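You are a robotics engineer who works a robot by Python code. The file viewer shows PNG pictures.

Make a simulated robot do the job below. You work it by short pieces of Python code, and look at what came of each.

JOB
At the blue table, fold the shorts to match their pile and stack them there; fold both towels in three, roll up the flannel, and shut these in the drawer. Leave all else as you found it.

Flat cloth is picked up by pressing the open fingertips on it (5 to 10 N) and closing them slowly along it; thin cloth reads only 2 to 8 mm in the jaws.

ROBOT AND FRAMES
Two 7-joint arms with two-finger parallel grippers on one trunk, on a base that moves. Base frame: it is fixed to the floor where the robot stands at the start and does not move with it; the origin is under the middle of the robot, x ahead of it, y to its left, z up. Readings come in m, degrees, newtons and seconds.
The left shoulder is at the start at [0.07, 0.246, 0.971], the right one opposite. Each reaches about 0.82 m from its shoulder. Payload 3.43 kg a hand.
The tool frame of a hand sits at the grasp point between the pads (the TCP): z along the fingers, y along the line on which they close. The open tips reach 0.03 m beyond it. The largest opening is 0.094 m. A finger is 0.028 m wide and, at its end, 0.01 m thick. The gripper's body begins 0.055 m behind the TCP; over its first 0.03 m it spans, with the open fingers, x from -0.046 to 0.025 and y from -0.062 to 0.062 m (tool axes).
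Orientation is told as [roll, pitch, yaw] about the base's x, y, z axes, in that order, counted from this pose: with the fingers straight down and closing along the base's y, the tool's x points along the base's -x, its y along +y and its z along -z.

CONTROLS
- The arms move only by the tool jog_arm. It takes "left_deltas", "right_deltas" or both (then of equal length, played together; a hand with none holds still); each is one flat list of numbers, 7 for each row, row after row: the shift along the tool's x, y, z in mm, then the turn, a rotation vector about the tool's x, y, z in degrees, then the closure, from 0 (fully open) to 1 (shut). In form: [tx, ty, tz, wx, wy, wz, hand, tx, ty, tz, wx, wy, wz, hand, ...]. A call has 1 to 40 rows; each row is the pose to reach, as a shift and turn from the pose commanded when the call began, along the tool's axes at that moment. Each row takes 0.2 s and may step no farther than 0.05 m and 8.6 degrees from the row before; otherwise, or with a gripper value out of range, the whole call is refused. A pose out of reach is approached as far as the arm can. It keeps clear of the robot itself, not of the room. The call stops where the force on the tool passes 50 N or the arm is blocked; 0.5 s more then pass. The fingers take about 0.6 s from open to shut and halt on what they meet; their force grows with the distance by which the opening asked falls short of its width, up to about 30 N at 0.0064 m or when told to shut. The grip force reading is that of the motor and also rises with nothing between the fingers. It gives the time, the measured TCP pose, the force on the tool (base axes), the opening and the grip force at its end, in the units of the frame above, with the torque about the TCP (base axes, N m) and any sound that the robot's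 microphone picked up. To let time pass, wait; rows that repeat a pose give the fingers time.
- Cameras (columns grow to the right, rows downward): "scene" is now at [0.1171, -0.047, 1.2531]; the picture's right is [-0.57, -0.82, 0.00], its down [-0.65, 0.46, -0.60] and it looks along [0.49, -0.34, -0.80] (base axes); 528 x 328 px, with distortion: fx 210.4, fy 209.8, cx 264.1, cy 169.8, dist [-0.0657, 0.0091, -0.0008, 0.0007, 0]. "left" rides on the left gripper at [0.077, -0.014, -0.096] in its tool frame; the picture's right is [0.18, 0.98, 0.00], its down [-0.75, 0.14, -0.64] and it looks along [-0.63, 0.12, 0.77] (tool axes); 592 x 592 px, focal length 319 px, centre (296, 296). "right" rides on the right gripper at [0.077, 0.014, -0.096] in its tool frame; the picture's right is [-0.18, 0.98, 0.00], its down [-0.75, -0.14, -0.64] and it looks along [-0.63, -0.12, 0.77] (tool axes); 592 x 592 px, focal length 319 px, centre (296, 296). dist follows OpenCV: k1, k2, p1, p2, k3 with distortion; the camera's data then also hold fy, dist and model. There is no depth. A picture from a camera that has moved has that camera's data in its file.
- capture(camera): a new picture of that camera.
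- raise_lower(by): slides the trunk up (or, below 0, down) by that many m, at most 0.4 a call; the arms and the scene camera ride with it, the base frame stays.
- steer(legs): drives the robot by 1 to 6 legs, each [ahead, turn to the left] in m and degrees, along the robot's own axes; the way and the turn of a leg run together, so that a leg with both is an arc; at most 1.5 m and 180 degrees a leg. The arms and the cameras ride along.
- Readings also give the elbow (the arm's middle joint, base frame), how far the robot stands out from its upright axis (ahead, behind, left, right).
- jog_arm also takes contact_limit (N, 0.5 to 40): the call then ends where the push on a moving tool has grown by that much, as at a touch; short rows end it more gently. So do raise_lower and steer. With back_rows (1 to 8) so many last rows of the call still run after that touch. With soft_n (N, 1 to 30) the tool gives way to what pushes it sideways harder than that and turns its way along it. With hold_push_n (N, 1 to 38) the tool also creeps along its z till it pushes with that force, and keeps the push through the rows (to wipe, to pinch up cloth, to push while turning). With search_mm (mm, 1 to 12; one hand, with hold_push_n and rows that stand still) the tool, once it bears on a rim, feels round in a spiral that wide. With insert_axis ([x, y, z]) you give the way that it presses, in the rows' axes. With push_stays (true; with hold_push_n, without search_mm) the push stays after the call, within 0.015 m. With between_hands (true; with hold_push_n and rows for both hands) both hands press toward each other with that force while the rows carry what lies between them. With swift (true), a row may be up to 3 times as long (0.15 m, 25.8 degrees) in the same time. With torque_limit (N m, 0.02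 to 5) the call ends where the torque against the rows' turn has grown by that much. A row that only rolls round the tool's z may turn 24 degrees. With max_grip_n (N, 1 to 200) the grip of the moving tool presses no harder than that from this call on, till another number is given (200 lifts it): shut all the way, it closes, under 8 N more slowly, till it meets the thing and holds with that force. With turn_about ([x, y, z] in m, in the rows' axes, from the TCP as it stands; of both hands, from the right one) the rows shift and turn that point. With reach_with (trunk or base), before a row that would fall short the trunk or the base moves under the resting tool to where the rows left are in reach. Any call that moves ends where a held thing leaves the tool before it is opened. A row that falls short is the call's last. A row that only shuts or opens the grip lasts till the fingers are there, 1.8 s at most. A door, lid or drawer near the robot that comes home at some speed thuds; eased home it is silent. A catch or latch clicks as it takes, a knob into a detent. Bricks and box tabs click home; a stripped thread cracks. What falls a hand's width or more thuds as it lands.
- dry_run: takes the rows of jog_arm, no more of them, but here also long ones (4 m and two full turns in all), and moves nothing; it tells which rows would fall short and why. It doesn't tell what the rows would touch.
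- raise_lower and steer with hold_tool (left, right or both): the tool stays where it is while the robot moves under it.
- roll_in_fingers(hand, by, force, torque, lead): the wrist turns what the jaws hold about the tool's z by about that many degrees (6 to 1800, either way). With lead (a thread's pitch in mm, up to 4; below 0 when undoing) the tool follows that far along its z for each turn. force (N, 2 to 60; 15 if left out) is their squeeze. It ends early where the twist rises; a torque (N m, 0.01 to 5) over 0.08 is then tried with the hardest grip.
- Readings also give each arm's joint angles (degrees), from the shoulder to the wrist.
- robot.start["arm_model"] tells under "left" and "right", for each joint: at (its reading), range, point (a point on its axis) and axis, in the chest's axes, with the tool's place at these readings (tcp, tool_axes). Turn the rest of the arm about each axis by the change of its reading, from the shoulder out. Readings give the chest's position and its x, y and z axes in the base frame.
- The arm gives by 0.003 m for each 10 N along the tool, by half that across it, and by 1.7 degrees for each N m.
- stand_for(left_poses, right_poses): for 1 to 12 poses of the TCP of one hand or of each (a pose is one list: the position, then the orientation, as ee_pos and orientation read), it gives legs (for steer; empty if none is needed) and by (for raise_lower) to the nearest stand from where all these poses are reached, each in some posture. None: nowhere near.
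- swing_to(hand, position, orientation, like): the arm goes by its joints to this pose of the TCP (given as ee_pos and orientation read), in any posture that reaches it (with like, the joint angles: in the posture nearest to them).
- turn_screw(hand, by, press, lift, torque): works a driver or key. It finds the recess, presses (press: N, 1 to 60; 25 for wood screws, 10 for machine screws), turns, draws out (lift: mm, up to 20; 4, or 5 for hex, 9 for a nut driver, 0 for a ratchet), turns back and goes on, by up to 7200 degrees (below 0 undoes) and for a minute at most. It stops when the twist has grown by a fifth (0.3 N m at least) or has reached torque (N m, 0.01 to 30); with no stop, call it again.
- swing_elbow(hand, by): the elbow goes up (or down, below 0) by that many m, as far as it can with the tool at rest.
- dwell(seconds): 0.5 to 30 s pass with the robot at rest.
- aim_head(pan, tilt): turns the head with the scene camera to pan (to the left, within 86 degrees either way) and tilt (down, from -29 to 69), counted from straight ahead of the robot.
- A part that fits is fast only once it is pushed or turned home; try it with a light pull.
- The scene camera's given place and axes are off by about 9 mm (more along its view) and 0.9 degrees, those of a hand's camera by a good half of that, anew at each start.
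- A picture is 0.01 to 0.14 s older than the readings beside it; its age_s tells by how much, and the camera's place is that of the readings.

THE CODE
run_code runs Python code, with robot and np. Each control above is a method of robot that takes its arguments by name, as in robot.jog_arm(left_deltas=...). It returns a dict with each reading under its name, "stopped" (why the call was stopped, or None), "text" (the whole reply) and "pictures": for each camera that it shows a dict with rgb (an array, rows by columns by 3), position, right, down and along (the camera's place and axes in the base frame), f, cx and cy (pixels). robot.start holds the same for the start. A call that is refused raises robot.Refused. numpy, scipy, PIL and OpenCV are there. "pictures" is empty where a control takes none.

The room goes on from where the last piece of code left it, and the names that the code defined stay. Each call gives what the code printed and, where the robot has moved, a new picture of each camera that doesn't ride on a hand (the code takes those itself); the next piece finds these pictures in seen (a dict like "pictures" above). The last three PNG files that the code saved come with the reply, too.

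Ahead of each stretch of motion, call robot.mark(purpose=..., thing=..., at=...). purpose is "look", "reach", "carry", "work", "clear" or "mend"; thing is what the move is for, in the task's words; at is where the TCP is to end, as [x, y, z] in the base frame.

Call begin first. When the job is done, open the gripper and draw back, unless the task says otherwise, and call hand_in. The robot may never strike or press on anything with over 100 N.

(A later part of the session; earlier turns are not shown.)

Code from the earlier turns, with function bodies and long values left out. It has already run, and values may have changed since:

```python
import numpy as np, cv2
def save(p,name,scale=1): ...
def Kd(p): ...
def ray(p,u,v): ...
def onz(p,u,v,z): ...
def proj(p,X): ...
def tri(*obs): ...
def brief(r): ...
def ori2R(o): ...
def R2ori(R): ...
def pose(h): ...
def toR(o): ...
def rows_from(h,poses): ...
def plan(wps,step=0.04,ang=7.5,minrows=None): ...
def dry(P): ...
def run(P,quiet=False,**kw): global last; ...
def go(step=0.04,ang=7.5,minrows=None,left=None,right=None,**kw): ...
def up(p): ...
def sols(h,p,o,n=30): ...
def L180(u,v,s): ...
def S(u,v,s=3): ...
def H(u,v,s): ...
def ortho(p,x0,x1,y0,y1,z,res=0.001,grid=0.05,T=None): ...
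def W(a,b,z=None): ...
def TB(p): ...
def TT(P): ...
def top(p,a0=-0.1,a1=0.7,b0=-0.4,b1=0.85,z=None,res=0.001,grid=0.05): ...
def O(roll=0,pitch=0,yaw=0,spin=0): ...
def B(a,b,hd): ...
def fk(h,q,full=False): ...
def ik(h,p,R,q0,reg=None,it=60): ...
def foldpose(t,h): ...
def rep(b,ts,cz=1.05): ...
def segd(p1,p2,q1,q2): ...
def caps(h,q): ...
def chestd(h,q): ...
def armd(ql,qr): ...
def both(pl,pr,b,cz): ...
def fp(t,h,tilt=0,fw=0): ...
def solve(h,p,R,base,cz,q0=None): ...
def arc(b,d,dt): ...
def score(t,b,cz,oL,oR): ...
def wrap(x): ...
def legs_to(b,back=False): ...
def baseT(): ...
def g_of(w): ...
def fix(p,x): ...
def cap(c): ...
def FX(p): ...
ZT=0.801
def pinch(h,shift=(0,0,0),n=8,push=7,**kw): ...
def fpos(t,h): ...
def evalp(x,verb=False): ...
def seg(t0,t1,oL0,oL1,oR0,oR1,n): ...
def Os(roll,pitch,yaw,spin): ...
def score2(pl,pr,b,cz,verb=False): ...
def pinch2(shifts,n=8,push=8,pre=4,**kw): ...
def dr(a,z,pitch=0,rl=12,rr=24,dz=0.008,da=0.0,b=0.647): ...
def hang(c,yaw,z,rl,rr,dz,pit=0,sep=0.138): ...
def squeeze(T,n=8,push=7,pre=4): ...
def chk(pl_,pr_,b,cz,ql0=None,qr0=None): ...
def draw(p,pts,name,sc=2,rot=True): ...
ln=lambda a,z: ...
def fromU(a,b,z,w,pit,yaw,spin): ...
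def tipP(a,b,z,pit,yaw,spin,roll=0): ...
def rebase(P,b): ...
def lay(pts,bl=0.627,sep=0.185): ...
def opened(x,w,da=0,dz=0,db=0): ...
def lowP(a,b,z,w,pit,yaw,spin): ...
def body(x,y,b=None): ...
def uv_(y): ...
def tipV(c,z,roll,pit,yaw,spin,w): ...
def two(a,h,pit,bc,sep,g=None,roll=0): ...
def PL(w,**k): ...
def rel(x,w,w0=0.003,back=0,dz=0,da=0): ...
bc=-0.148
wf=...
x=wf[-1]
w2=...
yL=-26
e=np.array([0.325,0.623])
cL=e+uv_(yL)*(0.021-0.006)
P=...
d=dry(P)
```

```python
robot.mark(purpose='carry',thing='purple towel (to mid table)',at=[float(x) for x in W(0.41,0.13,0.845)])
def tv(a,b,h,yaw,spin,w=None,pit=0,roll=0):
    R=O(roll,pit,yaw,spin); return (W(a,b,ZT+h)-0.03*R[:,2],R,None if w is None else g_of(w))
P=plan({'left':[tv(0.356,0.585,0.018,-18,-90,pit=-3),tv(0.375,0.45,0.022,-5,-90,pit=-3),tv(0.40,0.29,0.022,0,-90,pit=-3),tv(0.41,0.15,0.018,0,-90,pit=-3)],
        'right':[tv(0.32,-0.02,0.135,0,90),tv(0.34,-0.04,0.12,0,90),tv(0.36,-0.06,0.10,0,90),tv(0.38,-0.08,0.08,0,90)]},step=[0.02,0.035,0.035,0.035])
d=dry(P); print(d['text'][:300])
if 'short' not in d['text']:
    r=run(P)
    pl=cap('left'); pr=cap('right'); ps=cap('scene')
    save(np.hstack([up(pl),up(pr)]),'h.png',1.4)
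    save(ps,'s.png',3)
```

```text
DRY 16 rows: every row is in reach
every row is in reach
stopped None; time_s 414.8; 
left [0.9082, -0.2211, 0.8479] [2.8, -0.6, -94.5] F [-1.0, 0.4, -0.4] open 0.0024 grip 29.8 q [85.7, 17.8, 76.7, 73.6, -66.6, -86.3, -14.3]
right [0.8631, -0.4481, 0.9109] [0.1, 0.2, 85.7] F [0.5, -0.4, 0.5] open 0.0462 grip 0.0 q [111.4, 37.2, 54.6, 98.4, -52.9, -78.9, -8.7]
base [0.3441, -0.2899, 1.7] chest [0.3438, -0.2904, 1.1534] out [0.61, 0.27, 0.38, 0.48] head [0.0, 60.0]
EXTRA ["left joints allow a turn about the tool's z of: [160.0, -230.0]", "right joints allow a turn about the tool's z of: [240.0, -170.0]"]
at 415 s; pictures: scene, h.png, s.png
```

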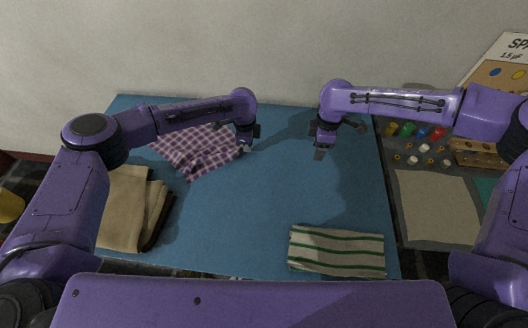

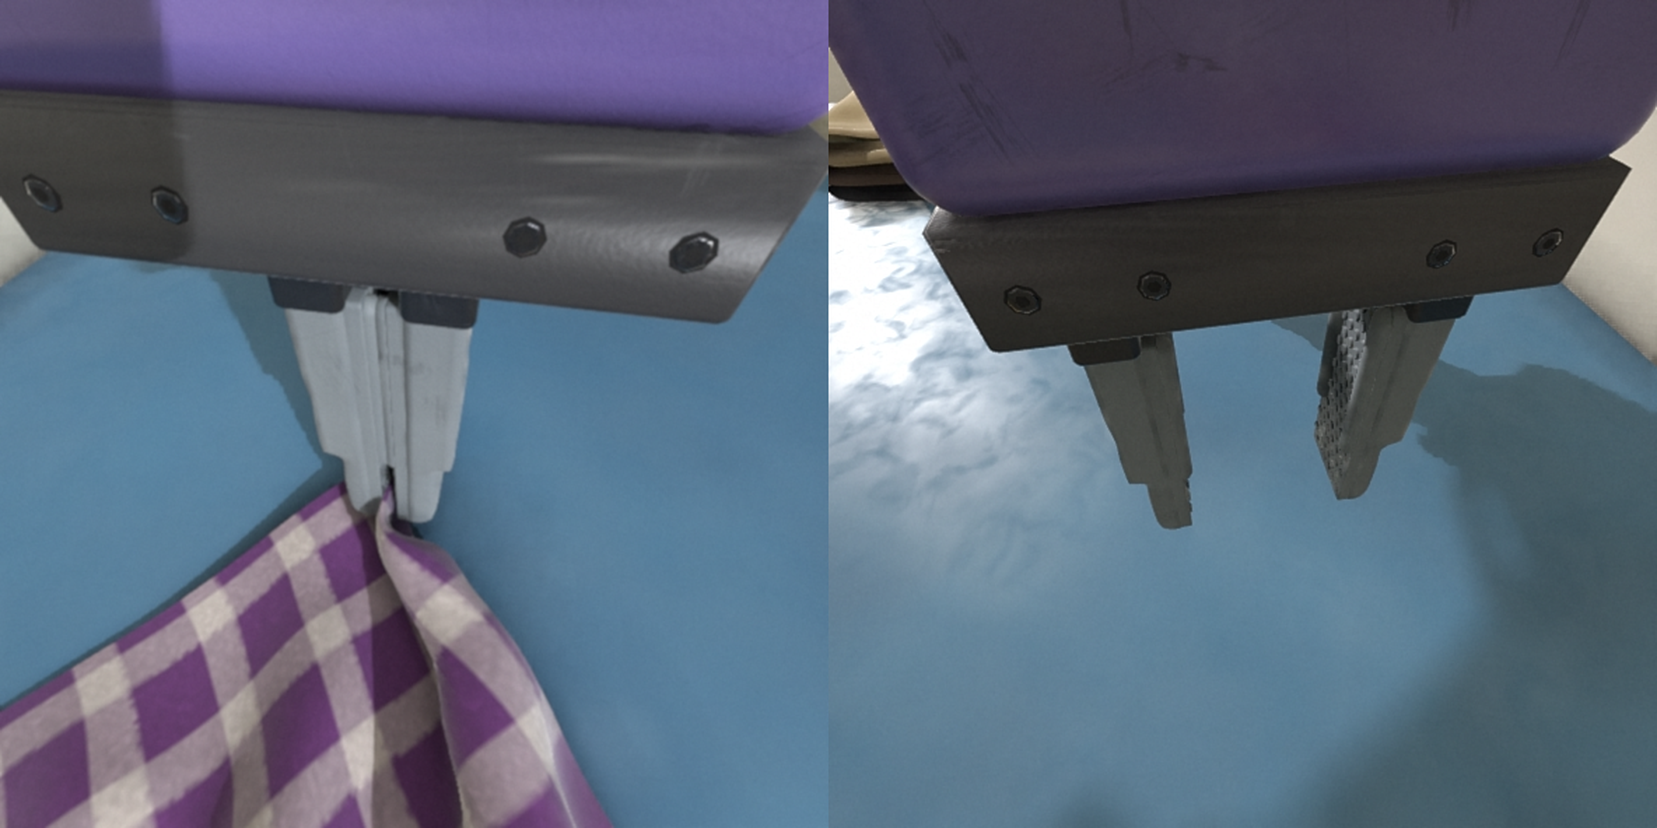

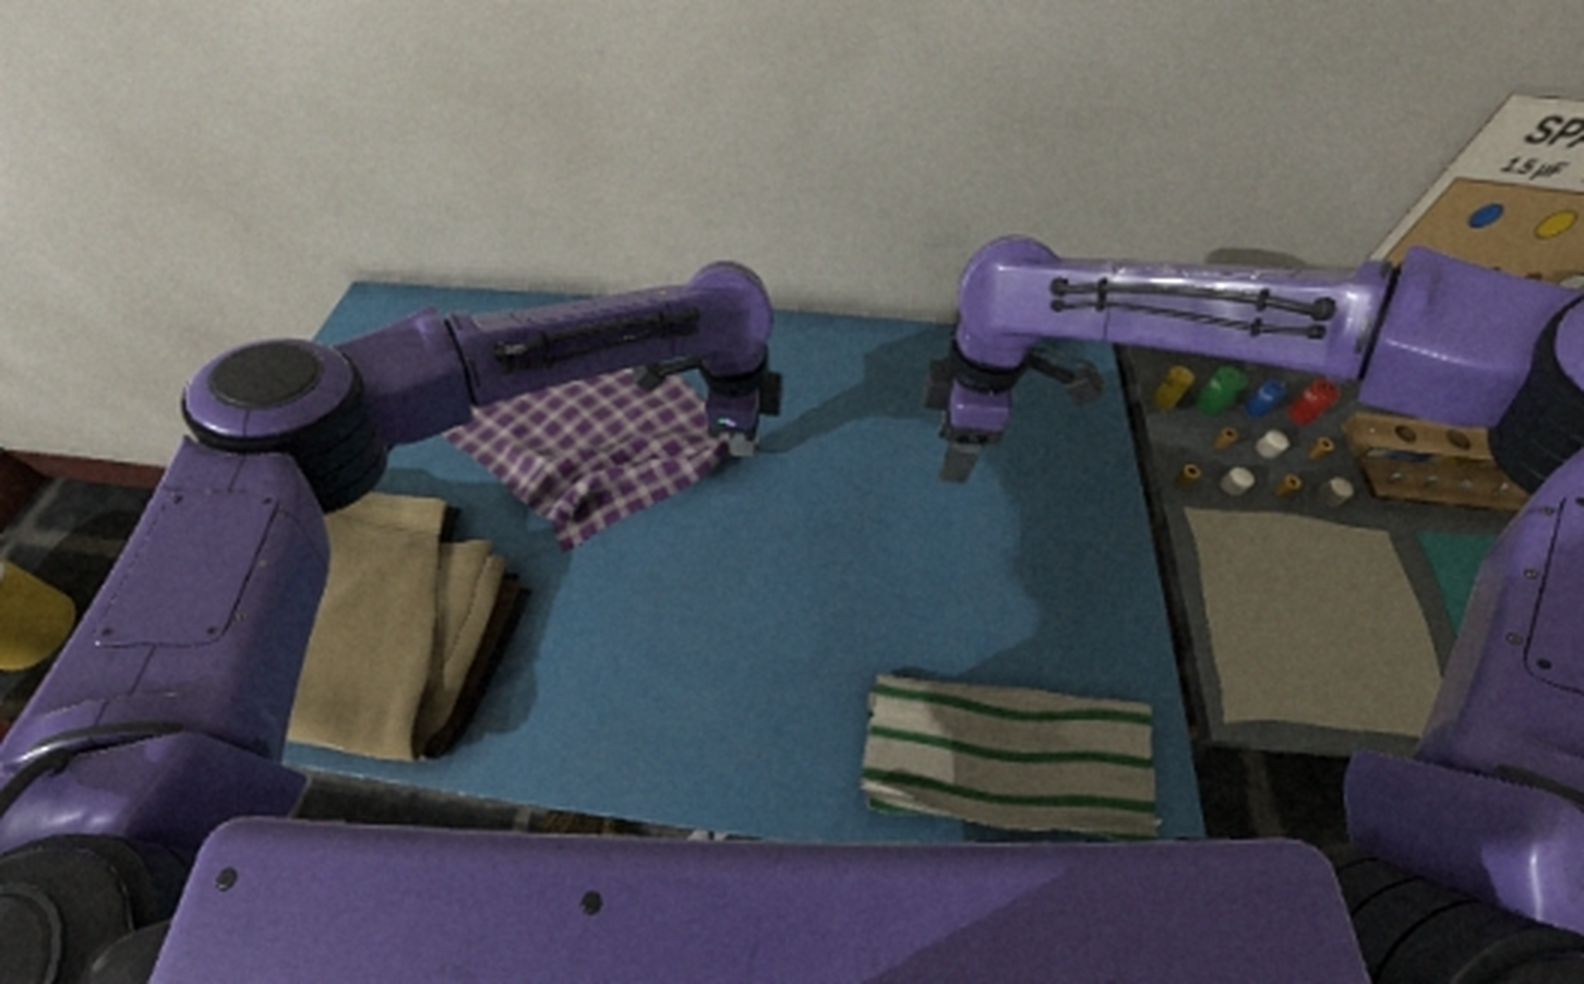

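```python
print(TB(onz(ps,*S(565,549),0.803)),TB(onz(ps,*S(445,433),0.803)))
save(top(ps,0.15,0.68,0.05,0.75,z=0.805,res=0.0005),'t.png',1)
```

```text
[0.2578 0.3328 0.803 ] [0.3987 0.5384 0.803 ]
at 415 s; pictures: t.png
```

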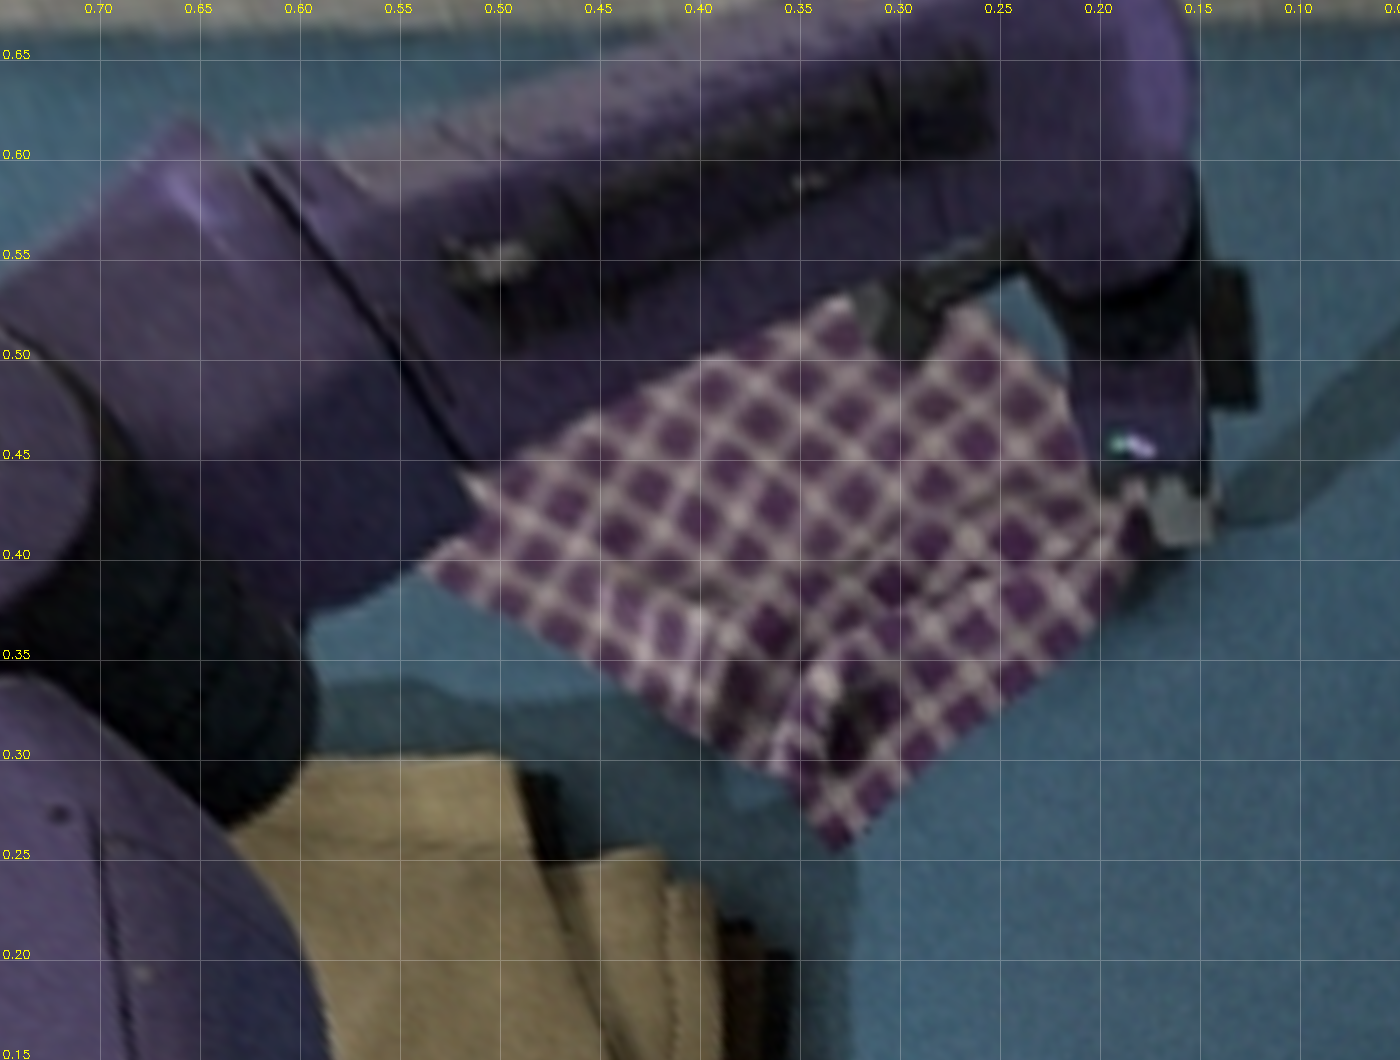

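```python
robot.mark(purpose='reach',thing='purple towel (both near corners)',at=[float(x) for x in W(0.34,0.24,0.835)])
P=plan({'left':[tv(0.412,0.143,0.006,34,-90,pit=-3),tv(0.403,0.136,0.006,34,-90,0.03,pit=-3),tv(0.39,0.16,0.06,35,-90,0.042,pit=-3),tv(0.285,0.325,0.06,38,-90,0.044,pit=-3)],
        'right':[tv(0.385,-0.075,0.08,10,90),tv(0.39,-0.07,0.075,20,90),tv(0.395,-0.04,0.07,30,90,0.044),tv(0.405,0.128,0.06,38,90,0.044,pit=-3)]},step=[0.02,0.01,0.03,0.035],minrows=[2,2,2,2])
d=dry(P); print(d['text'][:300])
if 'short' not in d['text']:
    r=run(P)
    pl=cap('left'); pr=cap('right'); ps=cap('scene')
    save(np.hstack([up(pl),up(pr)]),'h.png',1.4)
    save(np.hstack([top(p,0.2,0.55,0.05,0.4,z=0.803,res=0.0005) for p in (pl,pr)]),'t.png',1)
```

```text
DRY 16 rows: every row is in reach
every row is in reach
stopped None; time_s 418.8; 
left [0.7975, -0.039, 0.8916] [3.3, 0.4, -56.7] F [-0.4, 0.9, -0.5] open 0.0449 grip 0.0 q [101.2, 58.2, 65.4, 114.5, -68.4, -88.2, 23.6]
right [0.9025, -0.2437, 0.8916] [-3.1, 0.0, 123.3] F [0.0, 0.7, 0.5] open 0.0432 grip 0.0 q [97.1, 3.0, 66.2, 65.8, -51.3, -81.9, -39.1]
base [0.3441, -0.2899, 1.7] chest [0.3438, -0.2906, 1.1526] out [0.61, 0.27, 0.55, 0.31] head [0.0, 60.0]
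EXTRA ["left joints allow a turn about the tool's z of: [200.0, -150.0]", "right joints allow a turn about the tool's z of: [240.0, -140.0]"]
at 419 s; pictures: scene, h.png, t.png
```

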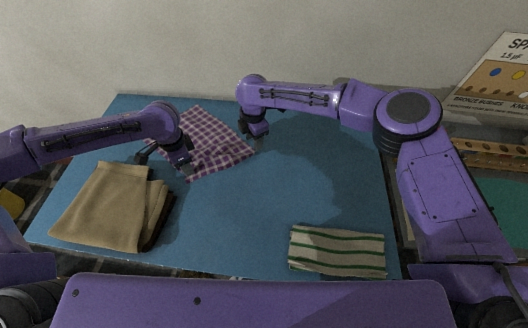

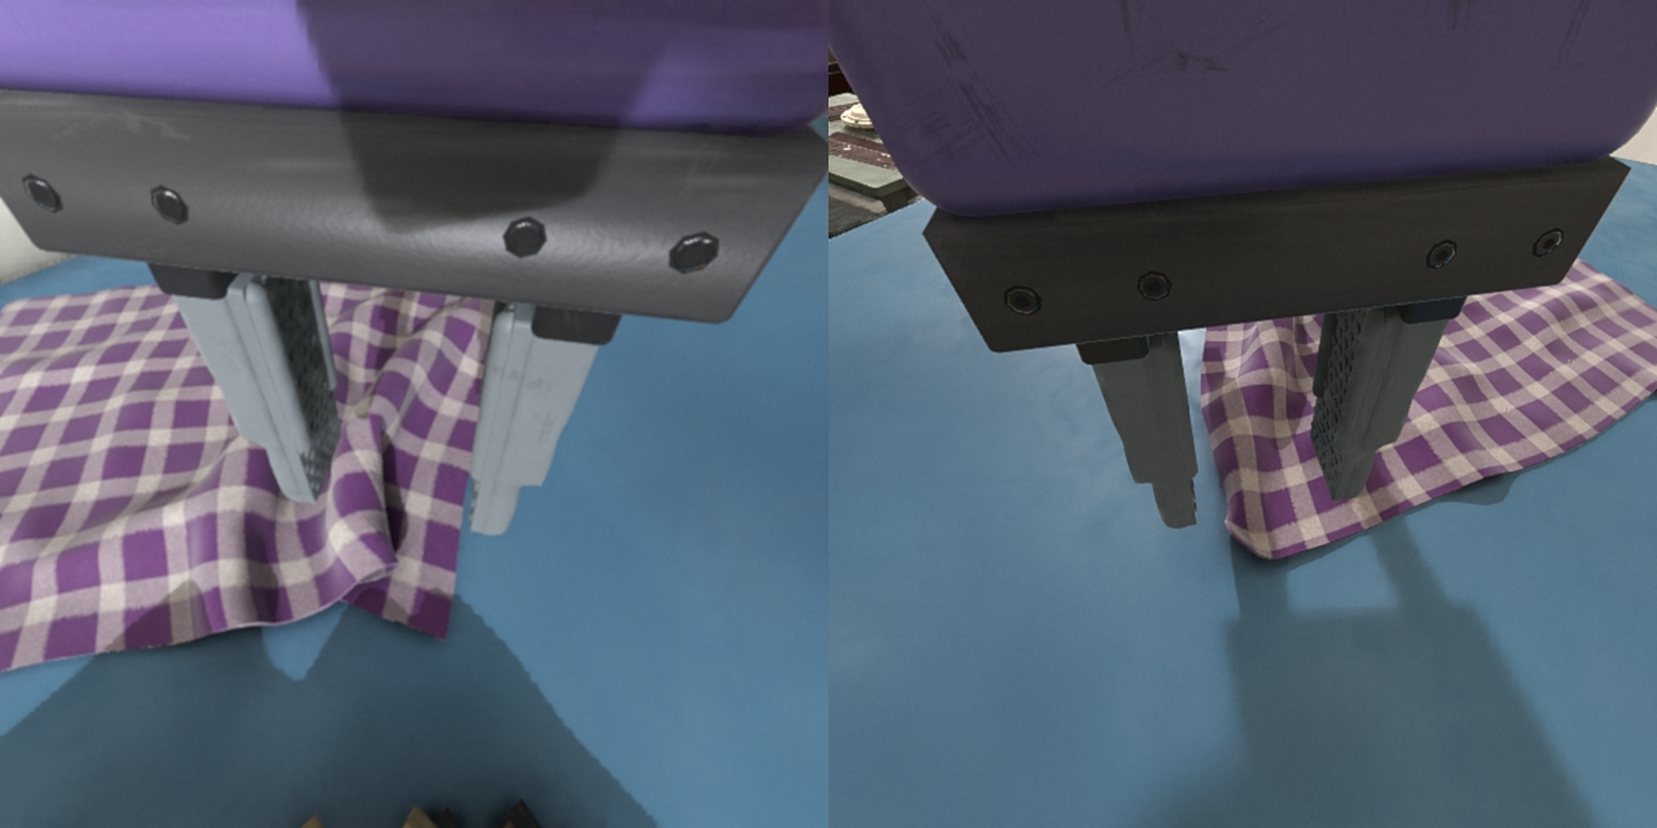

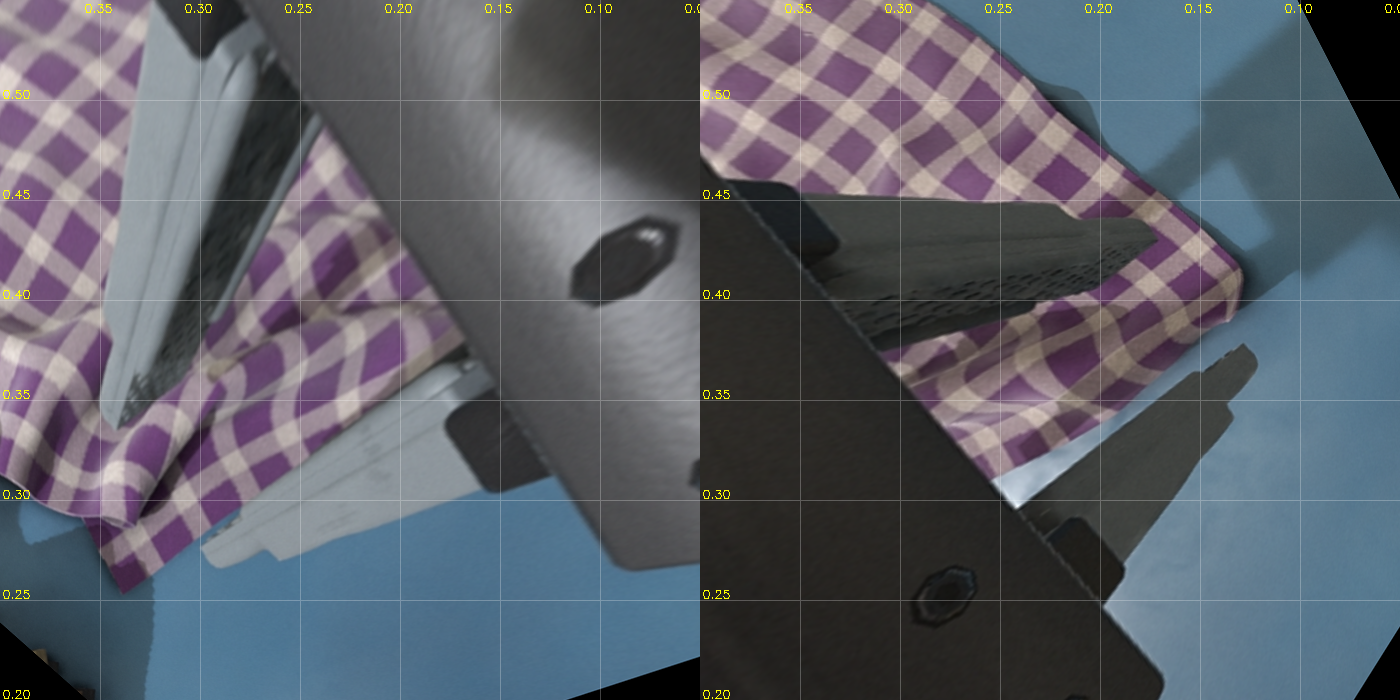

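```python
yw=37; cL=np.array([0.2637,0.3244])+uv_(yw)*0.0075; cR=np.array([0.395,0.136])+uv_(yw)*0.011
P=plan({'left':[tv(*(cL-uv_(yw)*0.006),0.025,yw,-90,0.039,pit=-3),tv(*cL,0.004,yw,-90,0.039,pit=-3)],
        'right':[tv(*cR,0.025,yw,90,0.043,pit=-3),tv(*cR,0.004,yw,90,0.043,pit=-3)]},step=[0.02,0.009])
d=dry(P); print(d['text'][:300])
if 'short' not in d['text']:
    r=run(P,quiet=True); print(r['left_contact_force'],r['right_contact_force'])
    pl0=cap('left'); pr0=cap('right')
    r=squeeze({'left':(W(*(cL+uv_(yw)*0.014),0.83),None),'right':(W(*(cR+uv_(yw)*0.016),0.83),None)},n=6,push=6,pre=3)
    pl=cap('left'); pr=cap('right')
    save(np.vstack([np.hstack([up(pl0)[200:500],up(pr0)[200:500]]),np.hstack([up(pl)[200:500],up(pr)[200:500]])]),'h.png',1.5)
```

```text
DRY 6 rows: every row is in reach
every row is in reach
[-0.4, 0.4, 0.1] [0.4, -0.4, 1.0]
squeeze None [('left', array([0.28  , 0.3362, 0.8334]), 0.0048, 3.9), ('right', array([0.4151, 0.1519, 0.8317]), 0.0024, 28.0)]
at 423 s; pictures: scene, h.png
```

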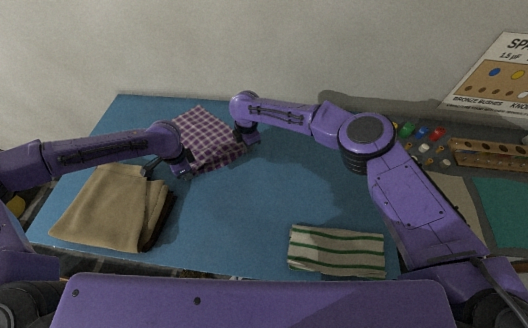

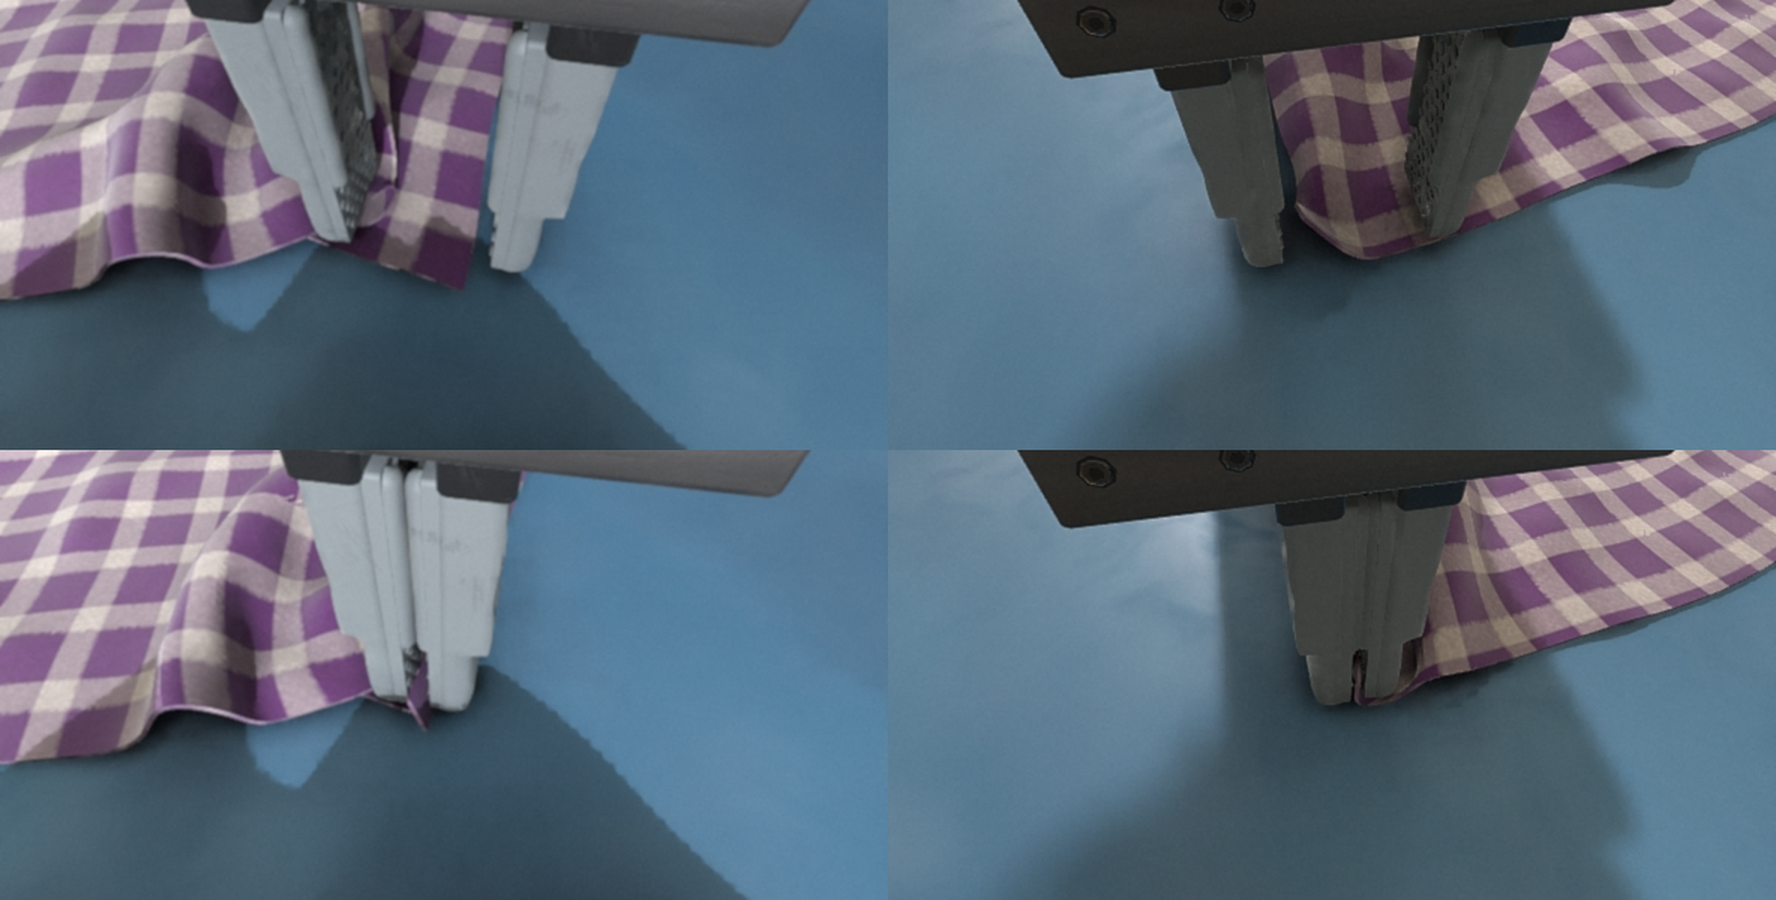

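```python
robot.mark(purpose='work',thing='purple towel (shake out and spread)',at=[float(x) for x in W(0.31,0.2,0.93)])
cL2=np.array([0.28,0.3362]); cR2=np.array([0.4151,0.1519])
P=plan({'left':[tv(*(cL2-uv_(yw)*0.005),0.025,yw,-90,pit=-3),tv(*(cL2-uv_(yw)*0.04),0.075,yw,-90,pit=-3)],
        'right':[tv(*(cR2-uv_(yw)*0.005),0.025,yw,90,pit=-3),tv(*(cR2-uv_(yw)*0.04),0.075,yw,90,pit=-3)]},step=[0.015,0.025])
r=run(P)
pl=cap('left'); pr=cap('right')
save(np.hstack([up(pl),up(pr)]),'h.png',1.4)
save(up(pl)[280:480,130:370],'c.png',5)
```

```text
stopped None; time_s 424.7; 
left [0.7611, -0.047, 0.9038] [3.0, 0.3, -57.2] F [-0.1, 0.5, -0.3] open 0.0024 grip 29.8 q [104.4, 62.0, 64.0, 123.1, -67.9, -90.3, 28.2]
right [0.8827, -0.2419, 0.9042] [-2.6, -0.3, 122.4] F [0.2, 0.4, -0.6] open 0.0024 grip 28.0 q [99.6, 4.8, 66.6, 71.8, -50.6, -82.5, -34.3]
base [0.3441, -0.2899, 1.7] chest [0.3442, -0.2907, 1.1521] out [0.59, 0.27, 0.56, 0.32] head [0.0, 60.0]
EXTRA ["left joints allow a turn about the tool's z of: [200.0, -240.0]", "right joints allow a turn about the tool's z of: [240.0, -150.0]"]
at 425 s; pictures: scene, h.png, c.png
```

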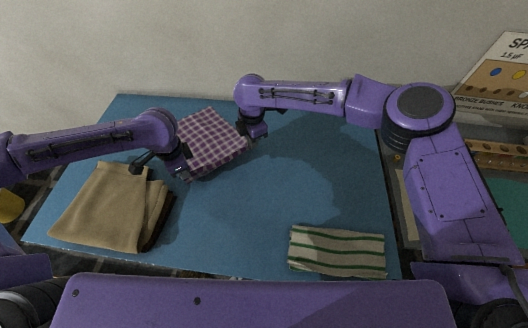

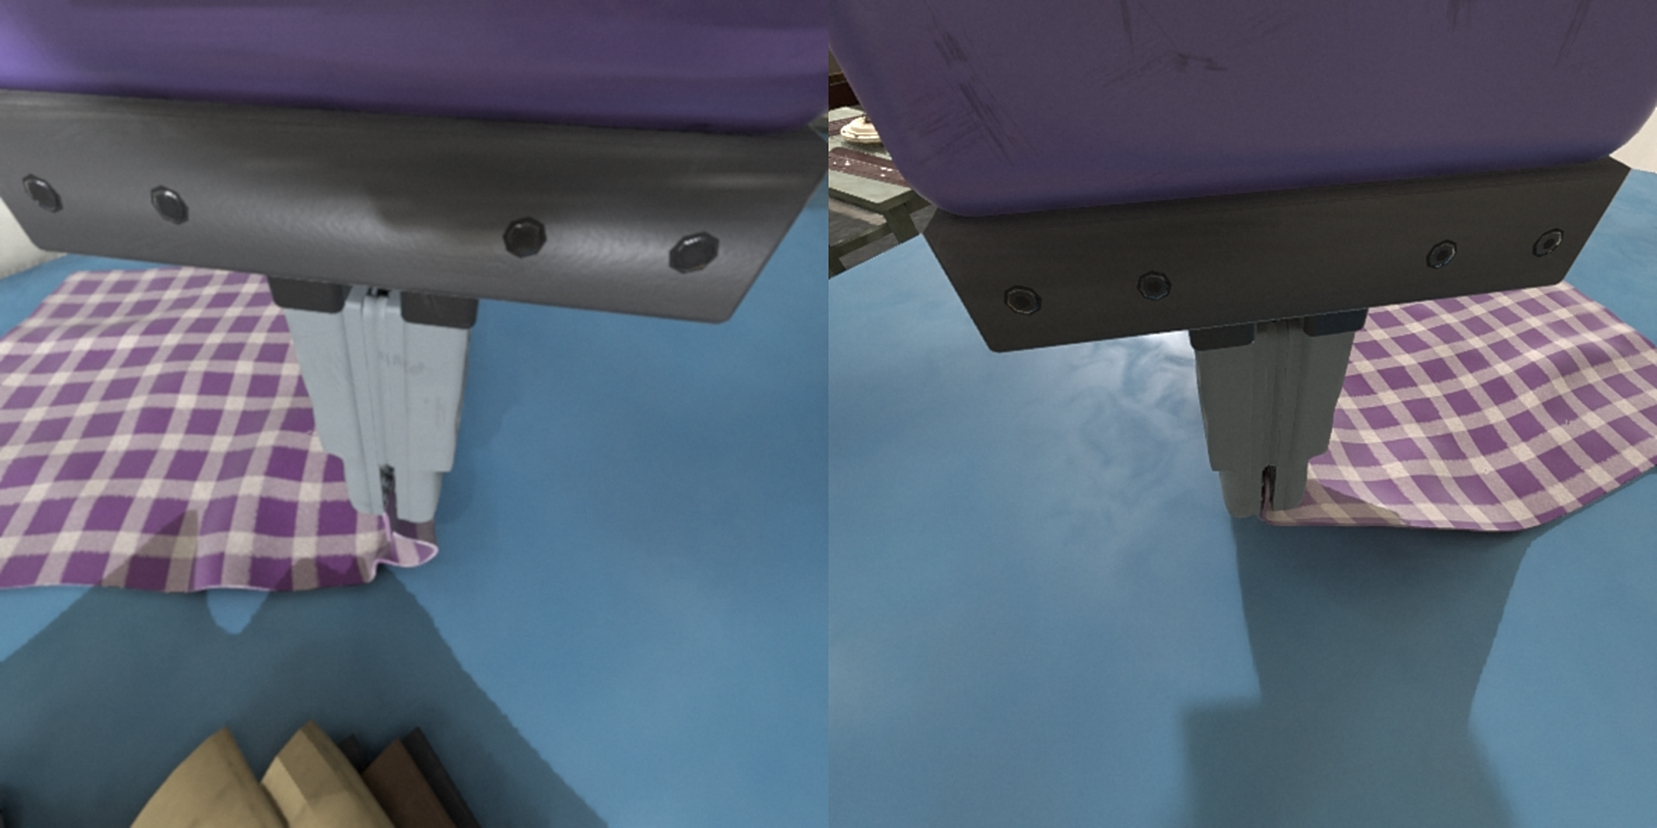

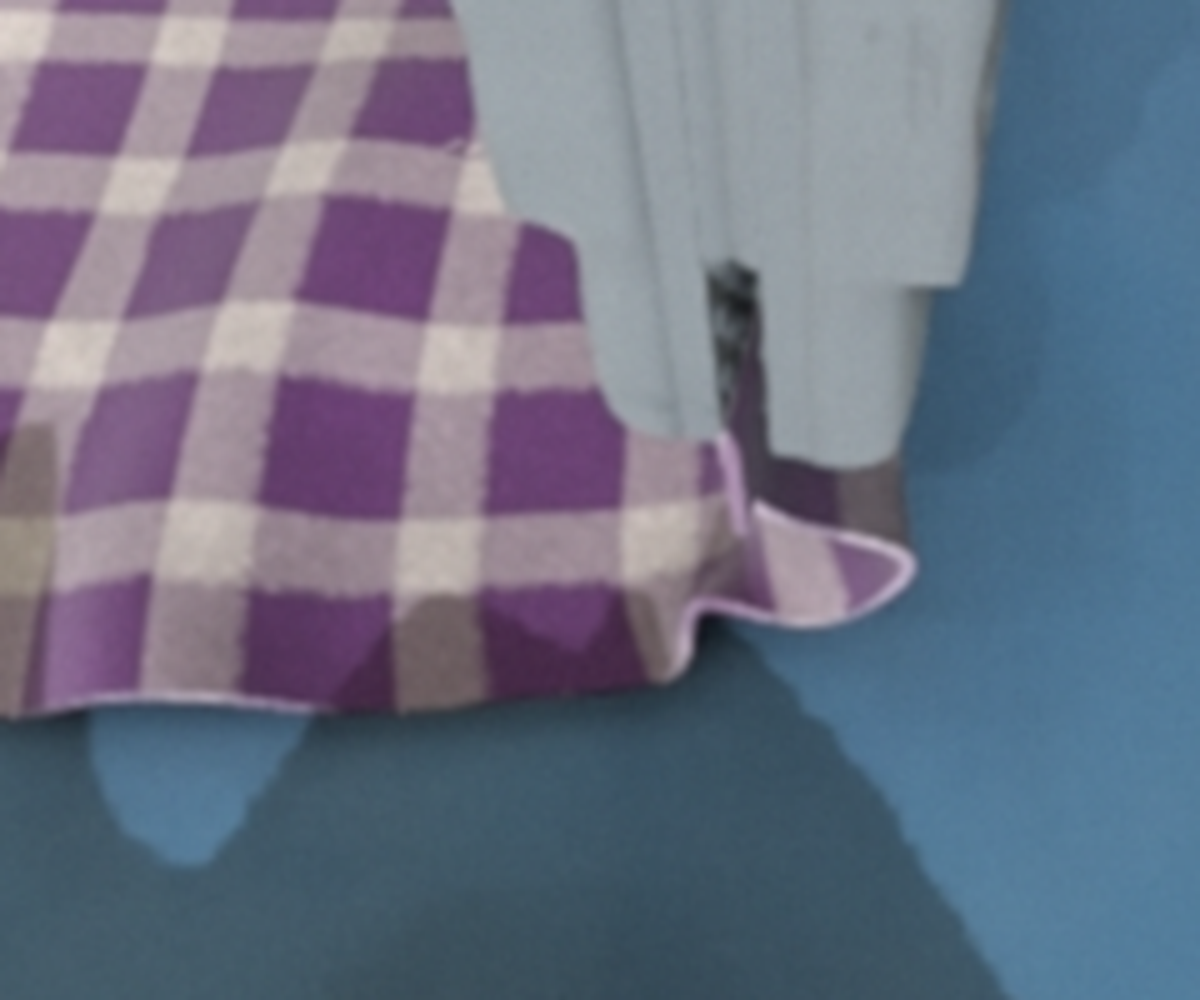

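```python
def twoY(a,bc,h,pit,yaw,sep,g=None):
    n=np.array([-np.sin(np.radians(yaw)),np.cos(np.radians(yaw))]); c=np.array([a,bc])
    Rl=O(0,pit,yaw,-90); Rr=O(0,pit,yaw,90)
    return (W(*(c+n*sep/2),ZT+h)-0.03*Rl[:,2],Rl,g),(W(*(c-n*sep/2),ZT+h)-0.03*Rr[:,2],Rr,g)
print(np.linalg.norm(pose('left')[0]-pose('right')[0]))
w=[twoY(0.33,0.19,0.17,-6,26,0.228),twoY(0.39,0.175,0.28,-12,10,0.228),twoY(0.46,0.18,0.365,-20,0,0.228)]
P=PL(w,step=0.035); d=dry(P); print(d['text'][:300])
if 'short' not in d['text']:
    run(P)
    pl=cap('left'); pr=cap('right'); ps=cap('scene')
    save(np.hstack([up(pl),up(pr)]),'h.png',1.4)
    save(ps,'s.png',3)
```

```text
0.2297231594767929
DRY 12 rows: every row is in reach
every row is in reach
stopped None; time_s 427.8; 
left [0.9621, -0.0812, 1.1934] [19.8, -0.1, -94.4] F [-1.0, 2.4, -0.1] open 0.0024 grip 29.3 q [116.6, 33.9, 86.2, 72.4, -47.3, -110.0, -21.7]
right [0.9421, -0.3082, 1.1945] [-20.2, 0.0, 85.7] F [-0.1, -1.0, -0.1] open 0.0024 grip 28.3 q [130.1, 9.4, 66.5, 65.9, -34.4, -99.1, -3.6]
base [0.3441, -0.2899, 1.7] chest [0.3439, -0.2911, 1.1527] out [0.65, 0.27, 0.45, 0.34] head [0.0, 60.0]
EXTRA ["left joints allow a turn about the tool's z of: [180.0, -250.0]", "right joints allow a turn about the tool's z of: [200.0, -200.0]"]
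at 428 s; pictures: scene, h.png, s.png
```

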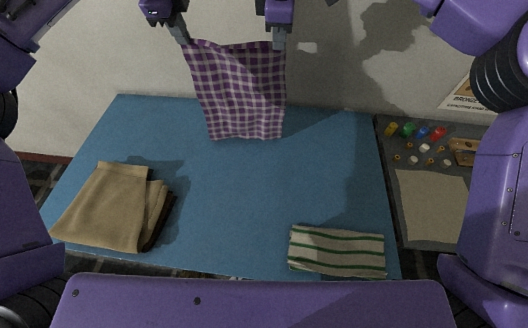

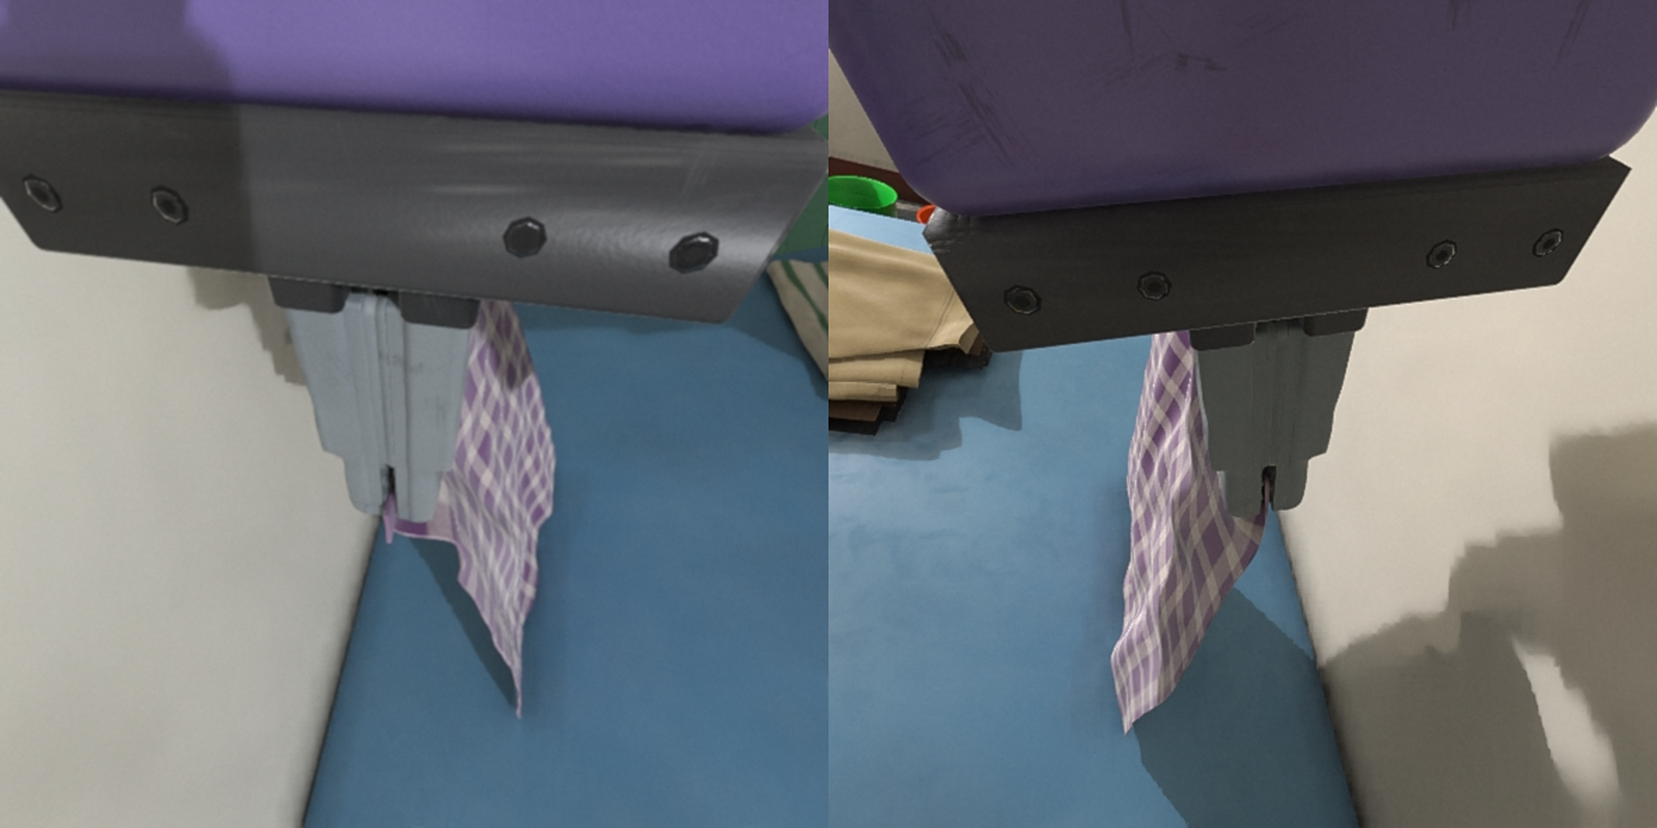

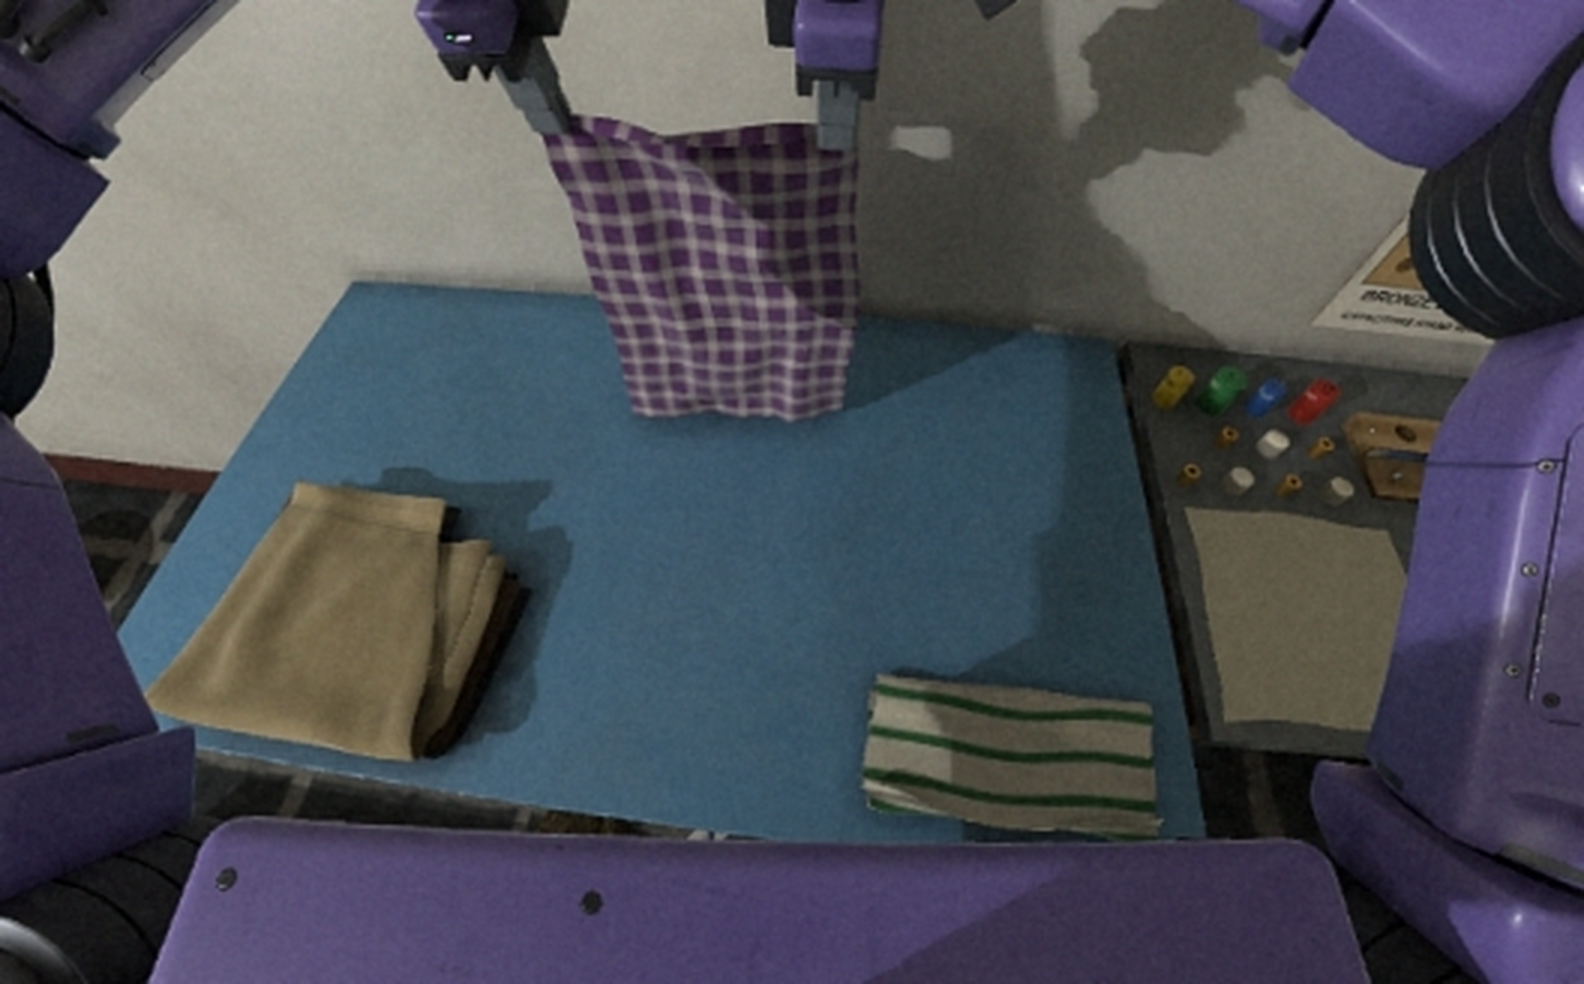

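```python
robot.mark(purpose='work',thing='purple towel (lay flat)',at=[float(x) for x in W(-0.03,0.16,0.93)])
P=PL([twoY(0.53,0.182,0.385,-30,0,0.229)],step=0.03); d=dry(P); print(d['text'][:300])
if 'short' not in d['text']:
    run(P,quiet=True)
    last=robot.steer(legs=[[-0.207,0.0]]); print(baseT())
    bc=0.16; sep=0.229
    w=[two(a,h,p,bc,sep) for a,h,p in [(0.31,0.368,-28),(0.255,0.343,-22),(0.185,0.295,-14),(0.095,0.215,-6),(0.015,0.14,0),(-0.035,0.10,4)]]
    P=PL(w,step=0.028); d=dry(P); print(d['text'][:300])
    if 'short' not in d['text']:
        run(P)
    pl=cap('left'); pr=cap('right'); ps=cap('scene')
    save(np.hstack([up(pl),up(pr)]),'h.png',1.4)
    save(np.hstack([top(p,-0.1,0.4,-0.04,0.36,z=0.803,res=0.0007) for p in (ps,pl,pr)]),'t.png',1)
```

```text
DRY 3 rows: every row is in reach
every row is in reach
[-0.3532  0.0154  6.1   ]
DRY 19 rows: every row is in reach
every row is in reach
stopped None; time_s 436.7; 
left [0.4797, -0.0637, 0.9302] [-4.2, 0.1, -94.4] F [0.0, -0.5, 0.1] open 0.0024 grip 29.7 q [104.8, 69.3, 67.9, 135.0, -58.0, -99.6, -1.1]
right [0.4616, -0.2923, 0.9304] [3.9, 0.2, 85.7] F [1.2, -0.1, 0.0] open 0.0024 grip 27.3 q [123.9, 13.0, 57.7, 120.8, -46.8, -64.6, 22.4]
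base [0.139, -0.2975, 1.7] chest [0.1367, -0.2972, 1.1539] out [0.42, 0.27, 0.58, 0.36] head [0.0, 60.0]
EXTRA ["left joints allow a turn about the tool's z of: [170.0, -280.0]", "right joints allow a turn about the tool's z of: [180.0, -250.0]"]
at 437 s; pictures: scene, h.png, t.png
```

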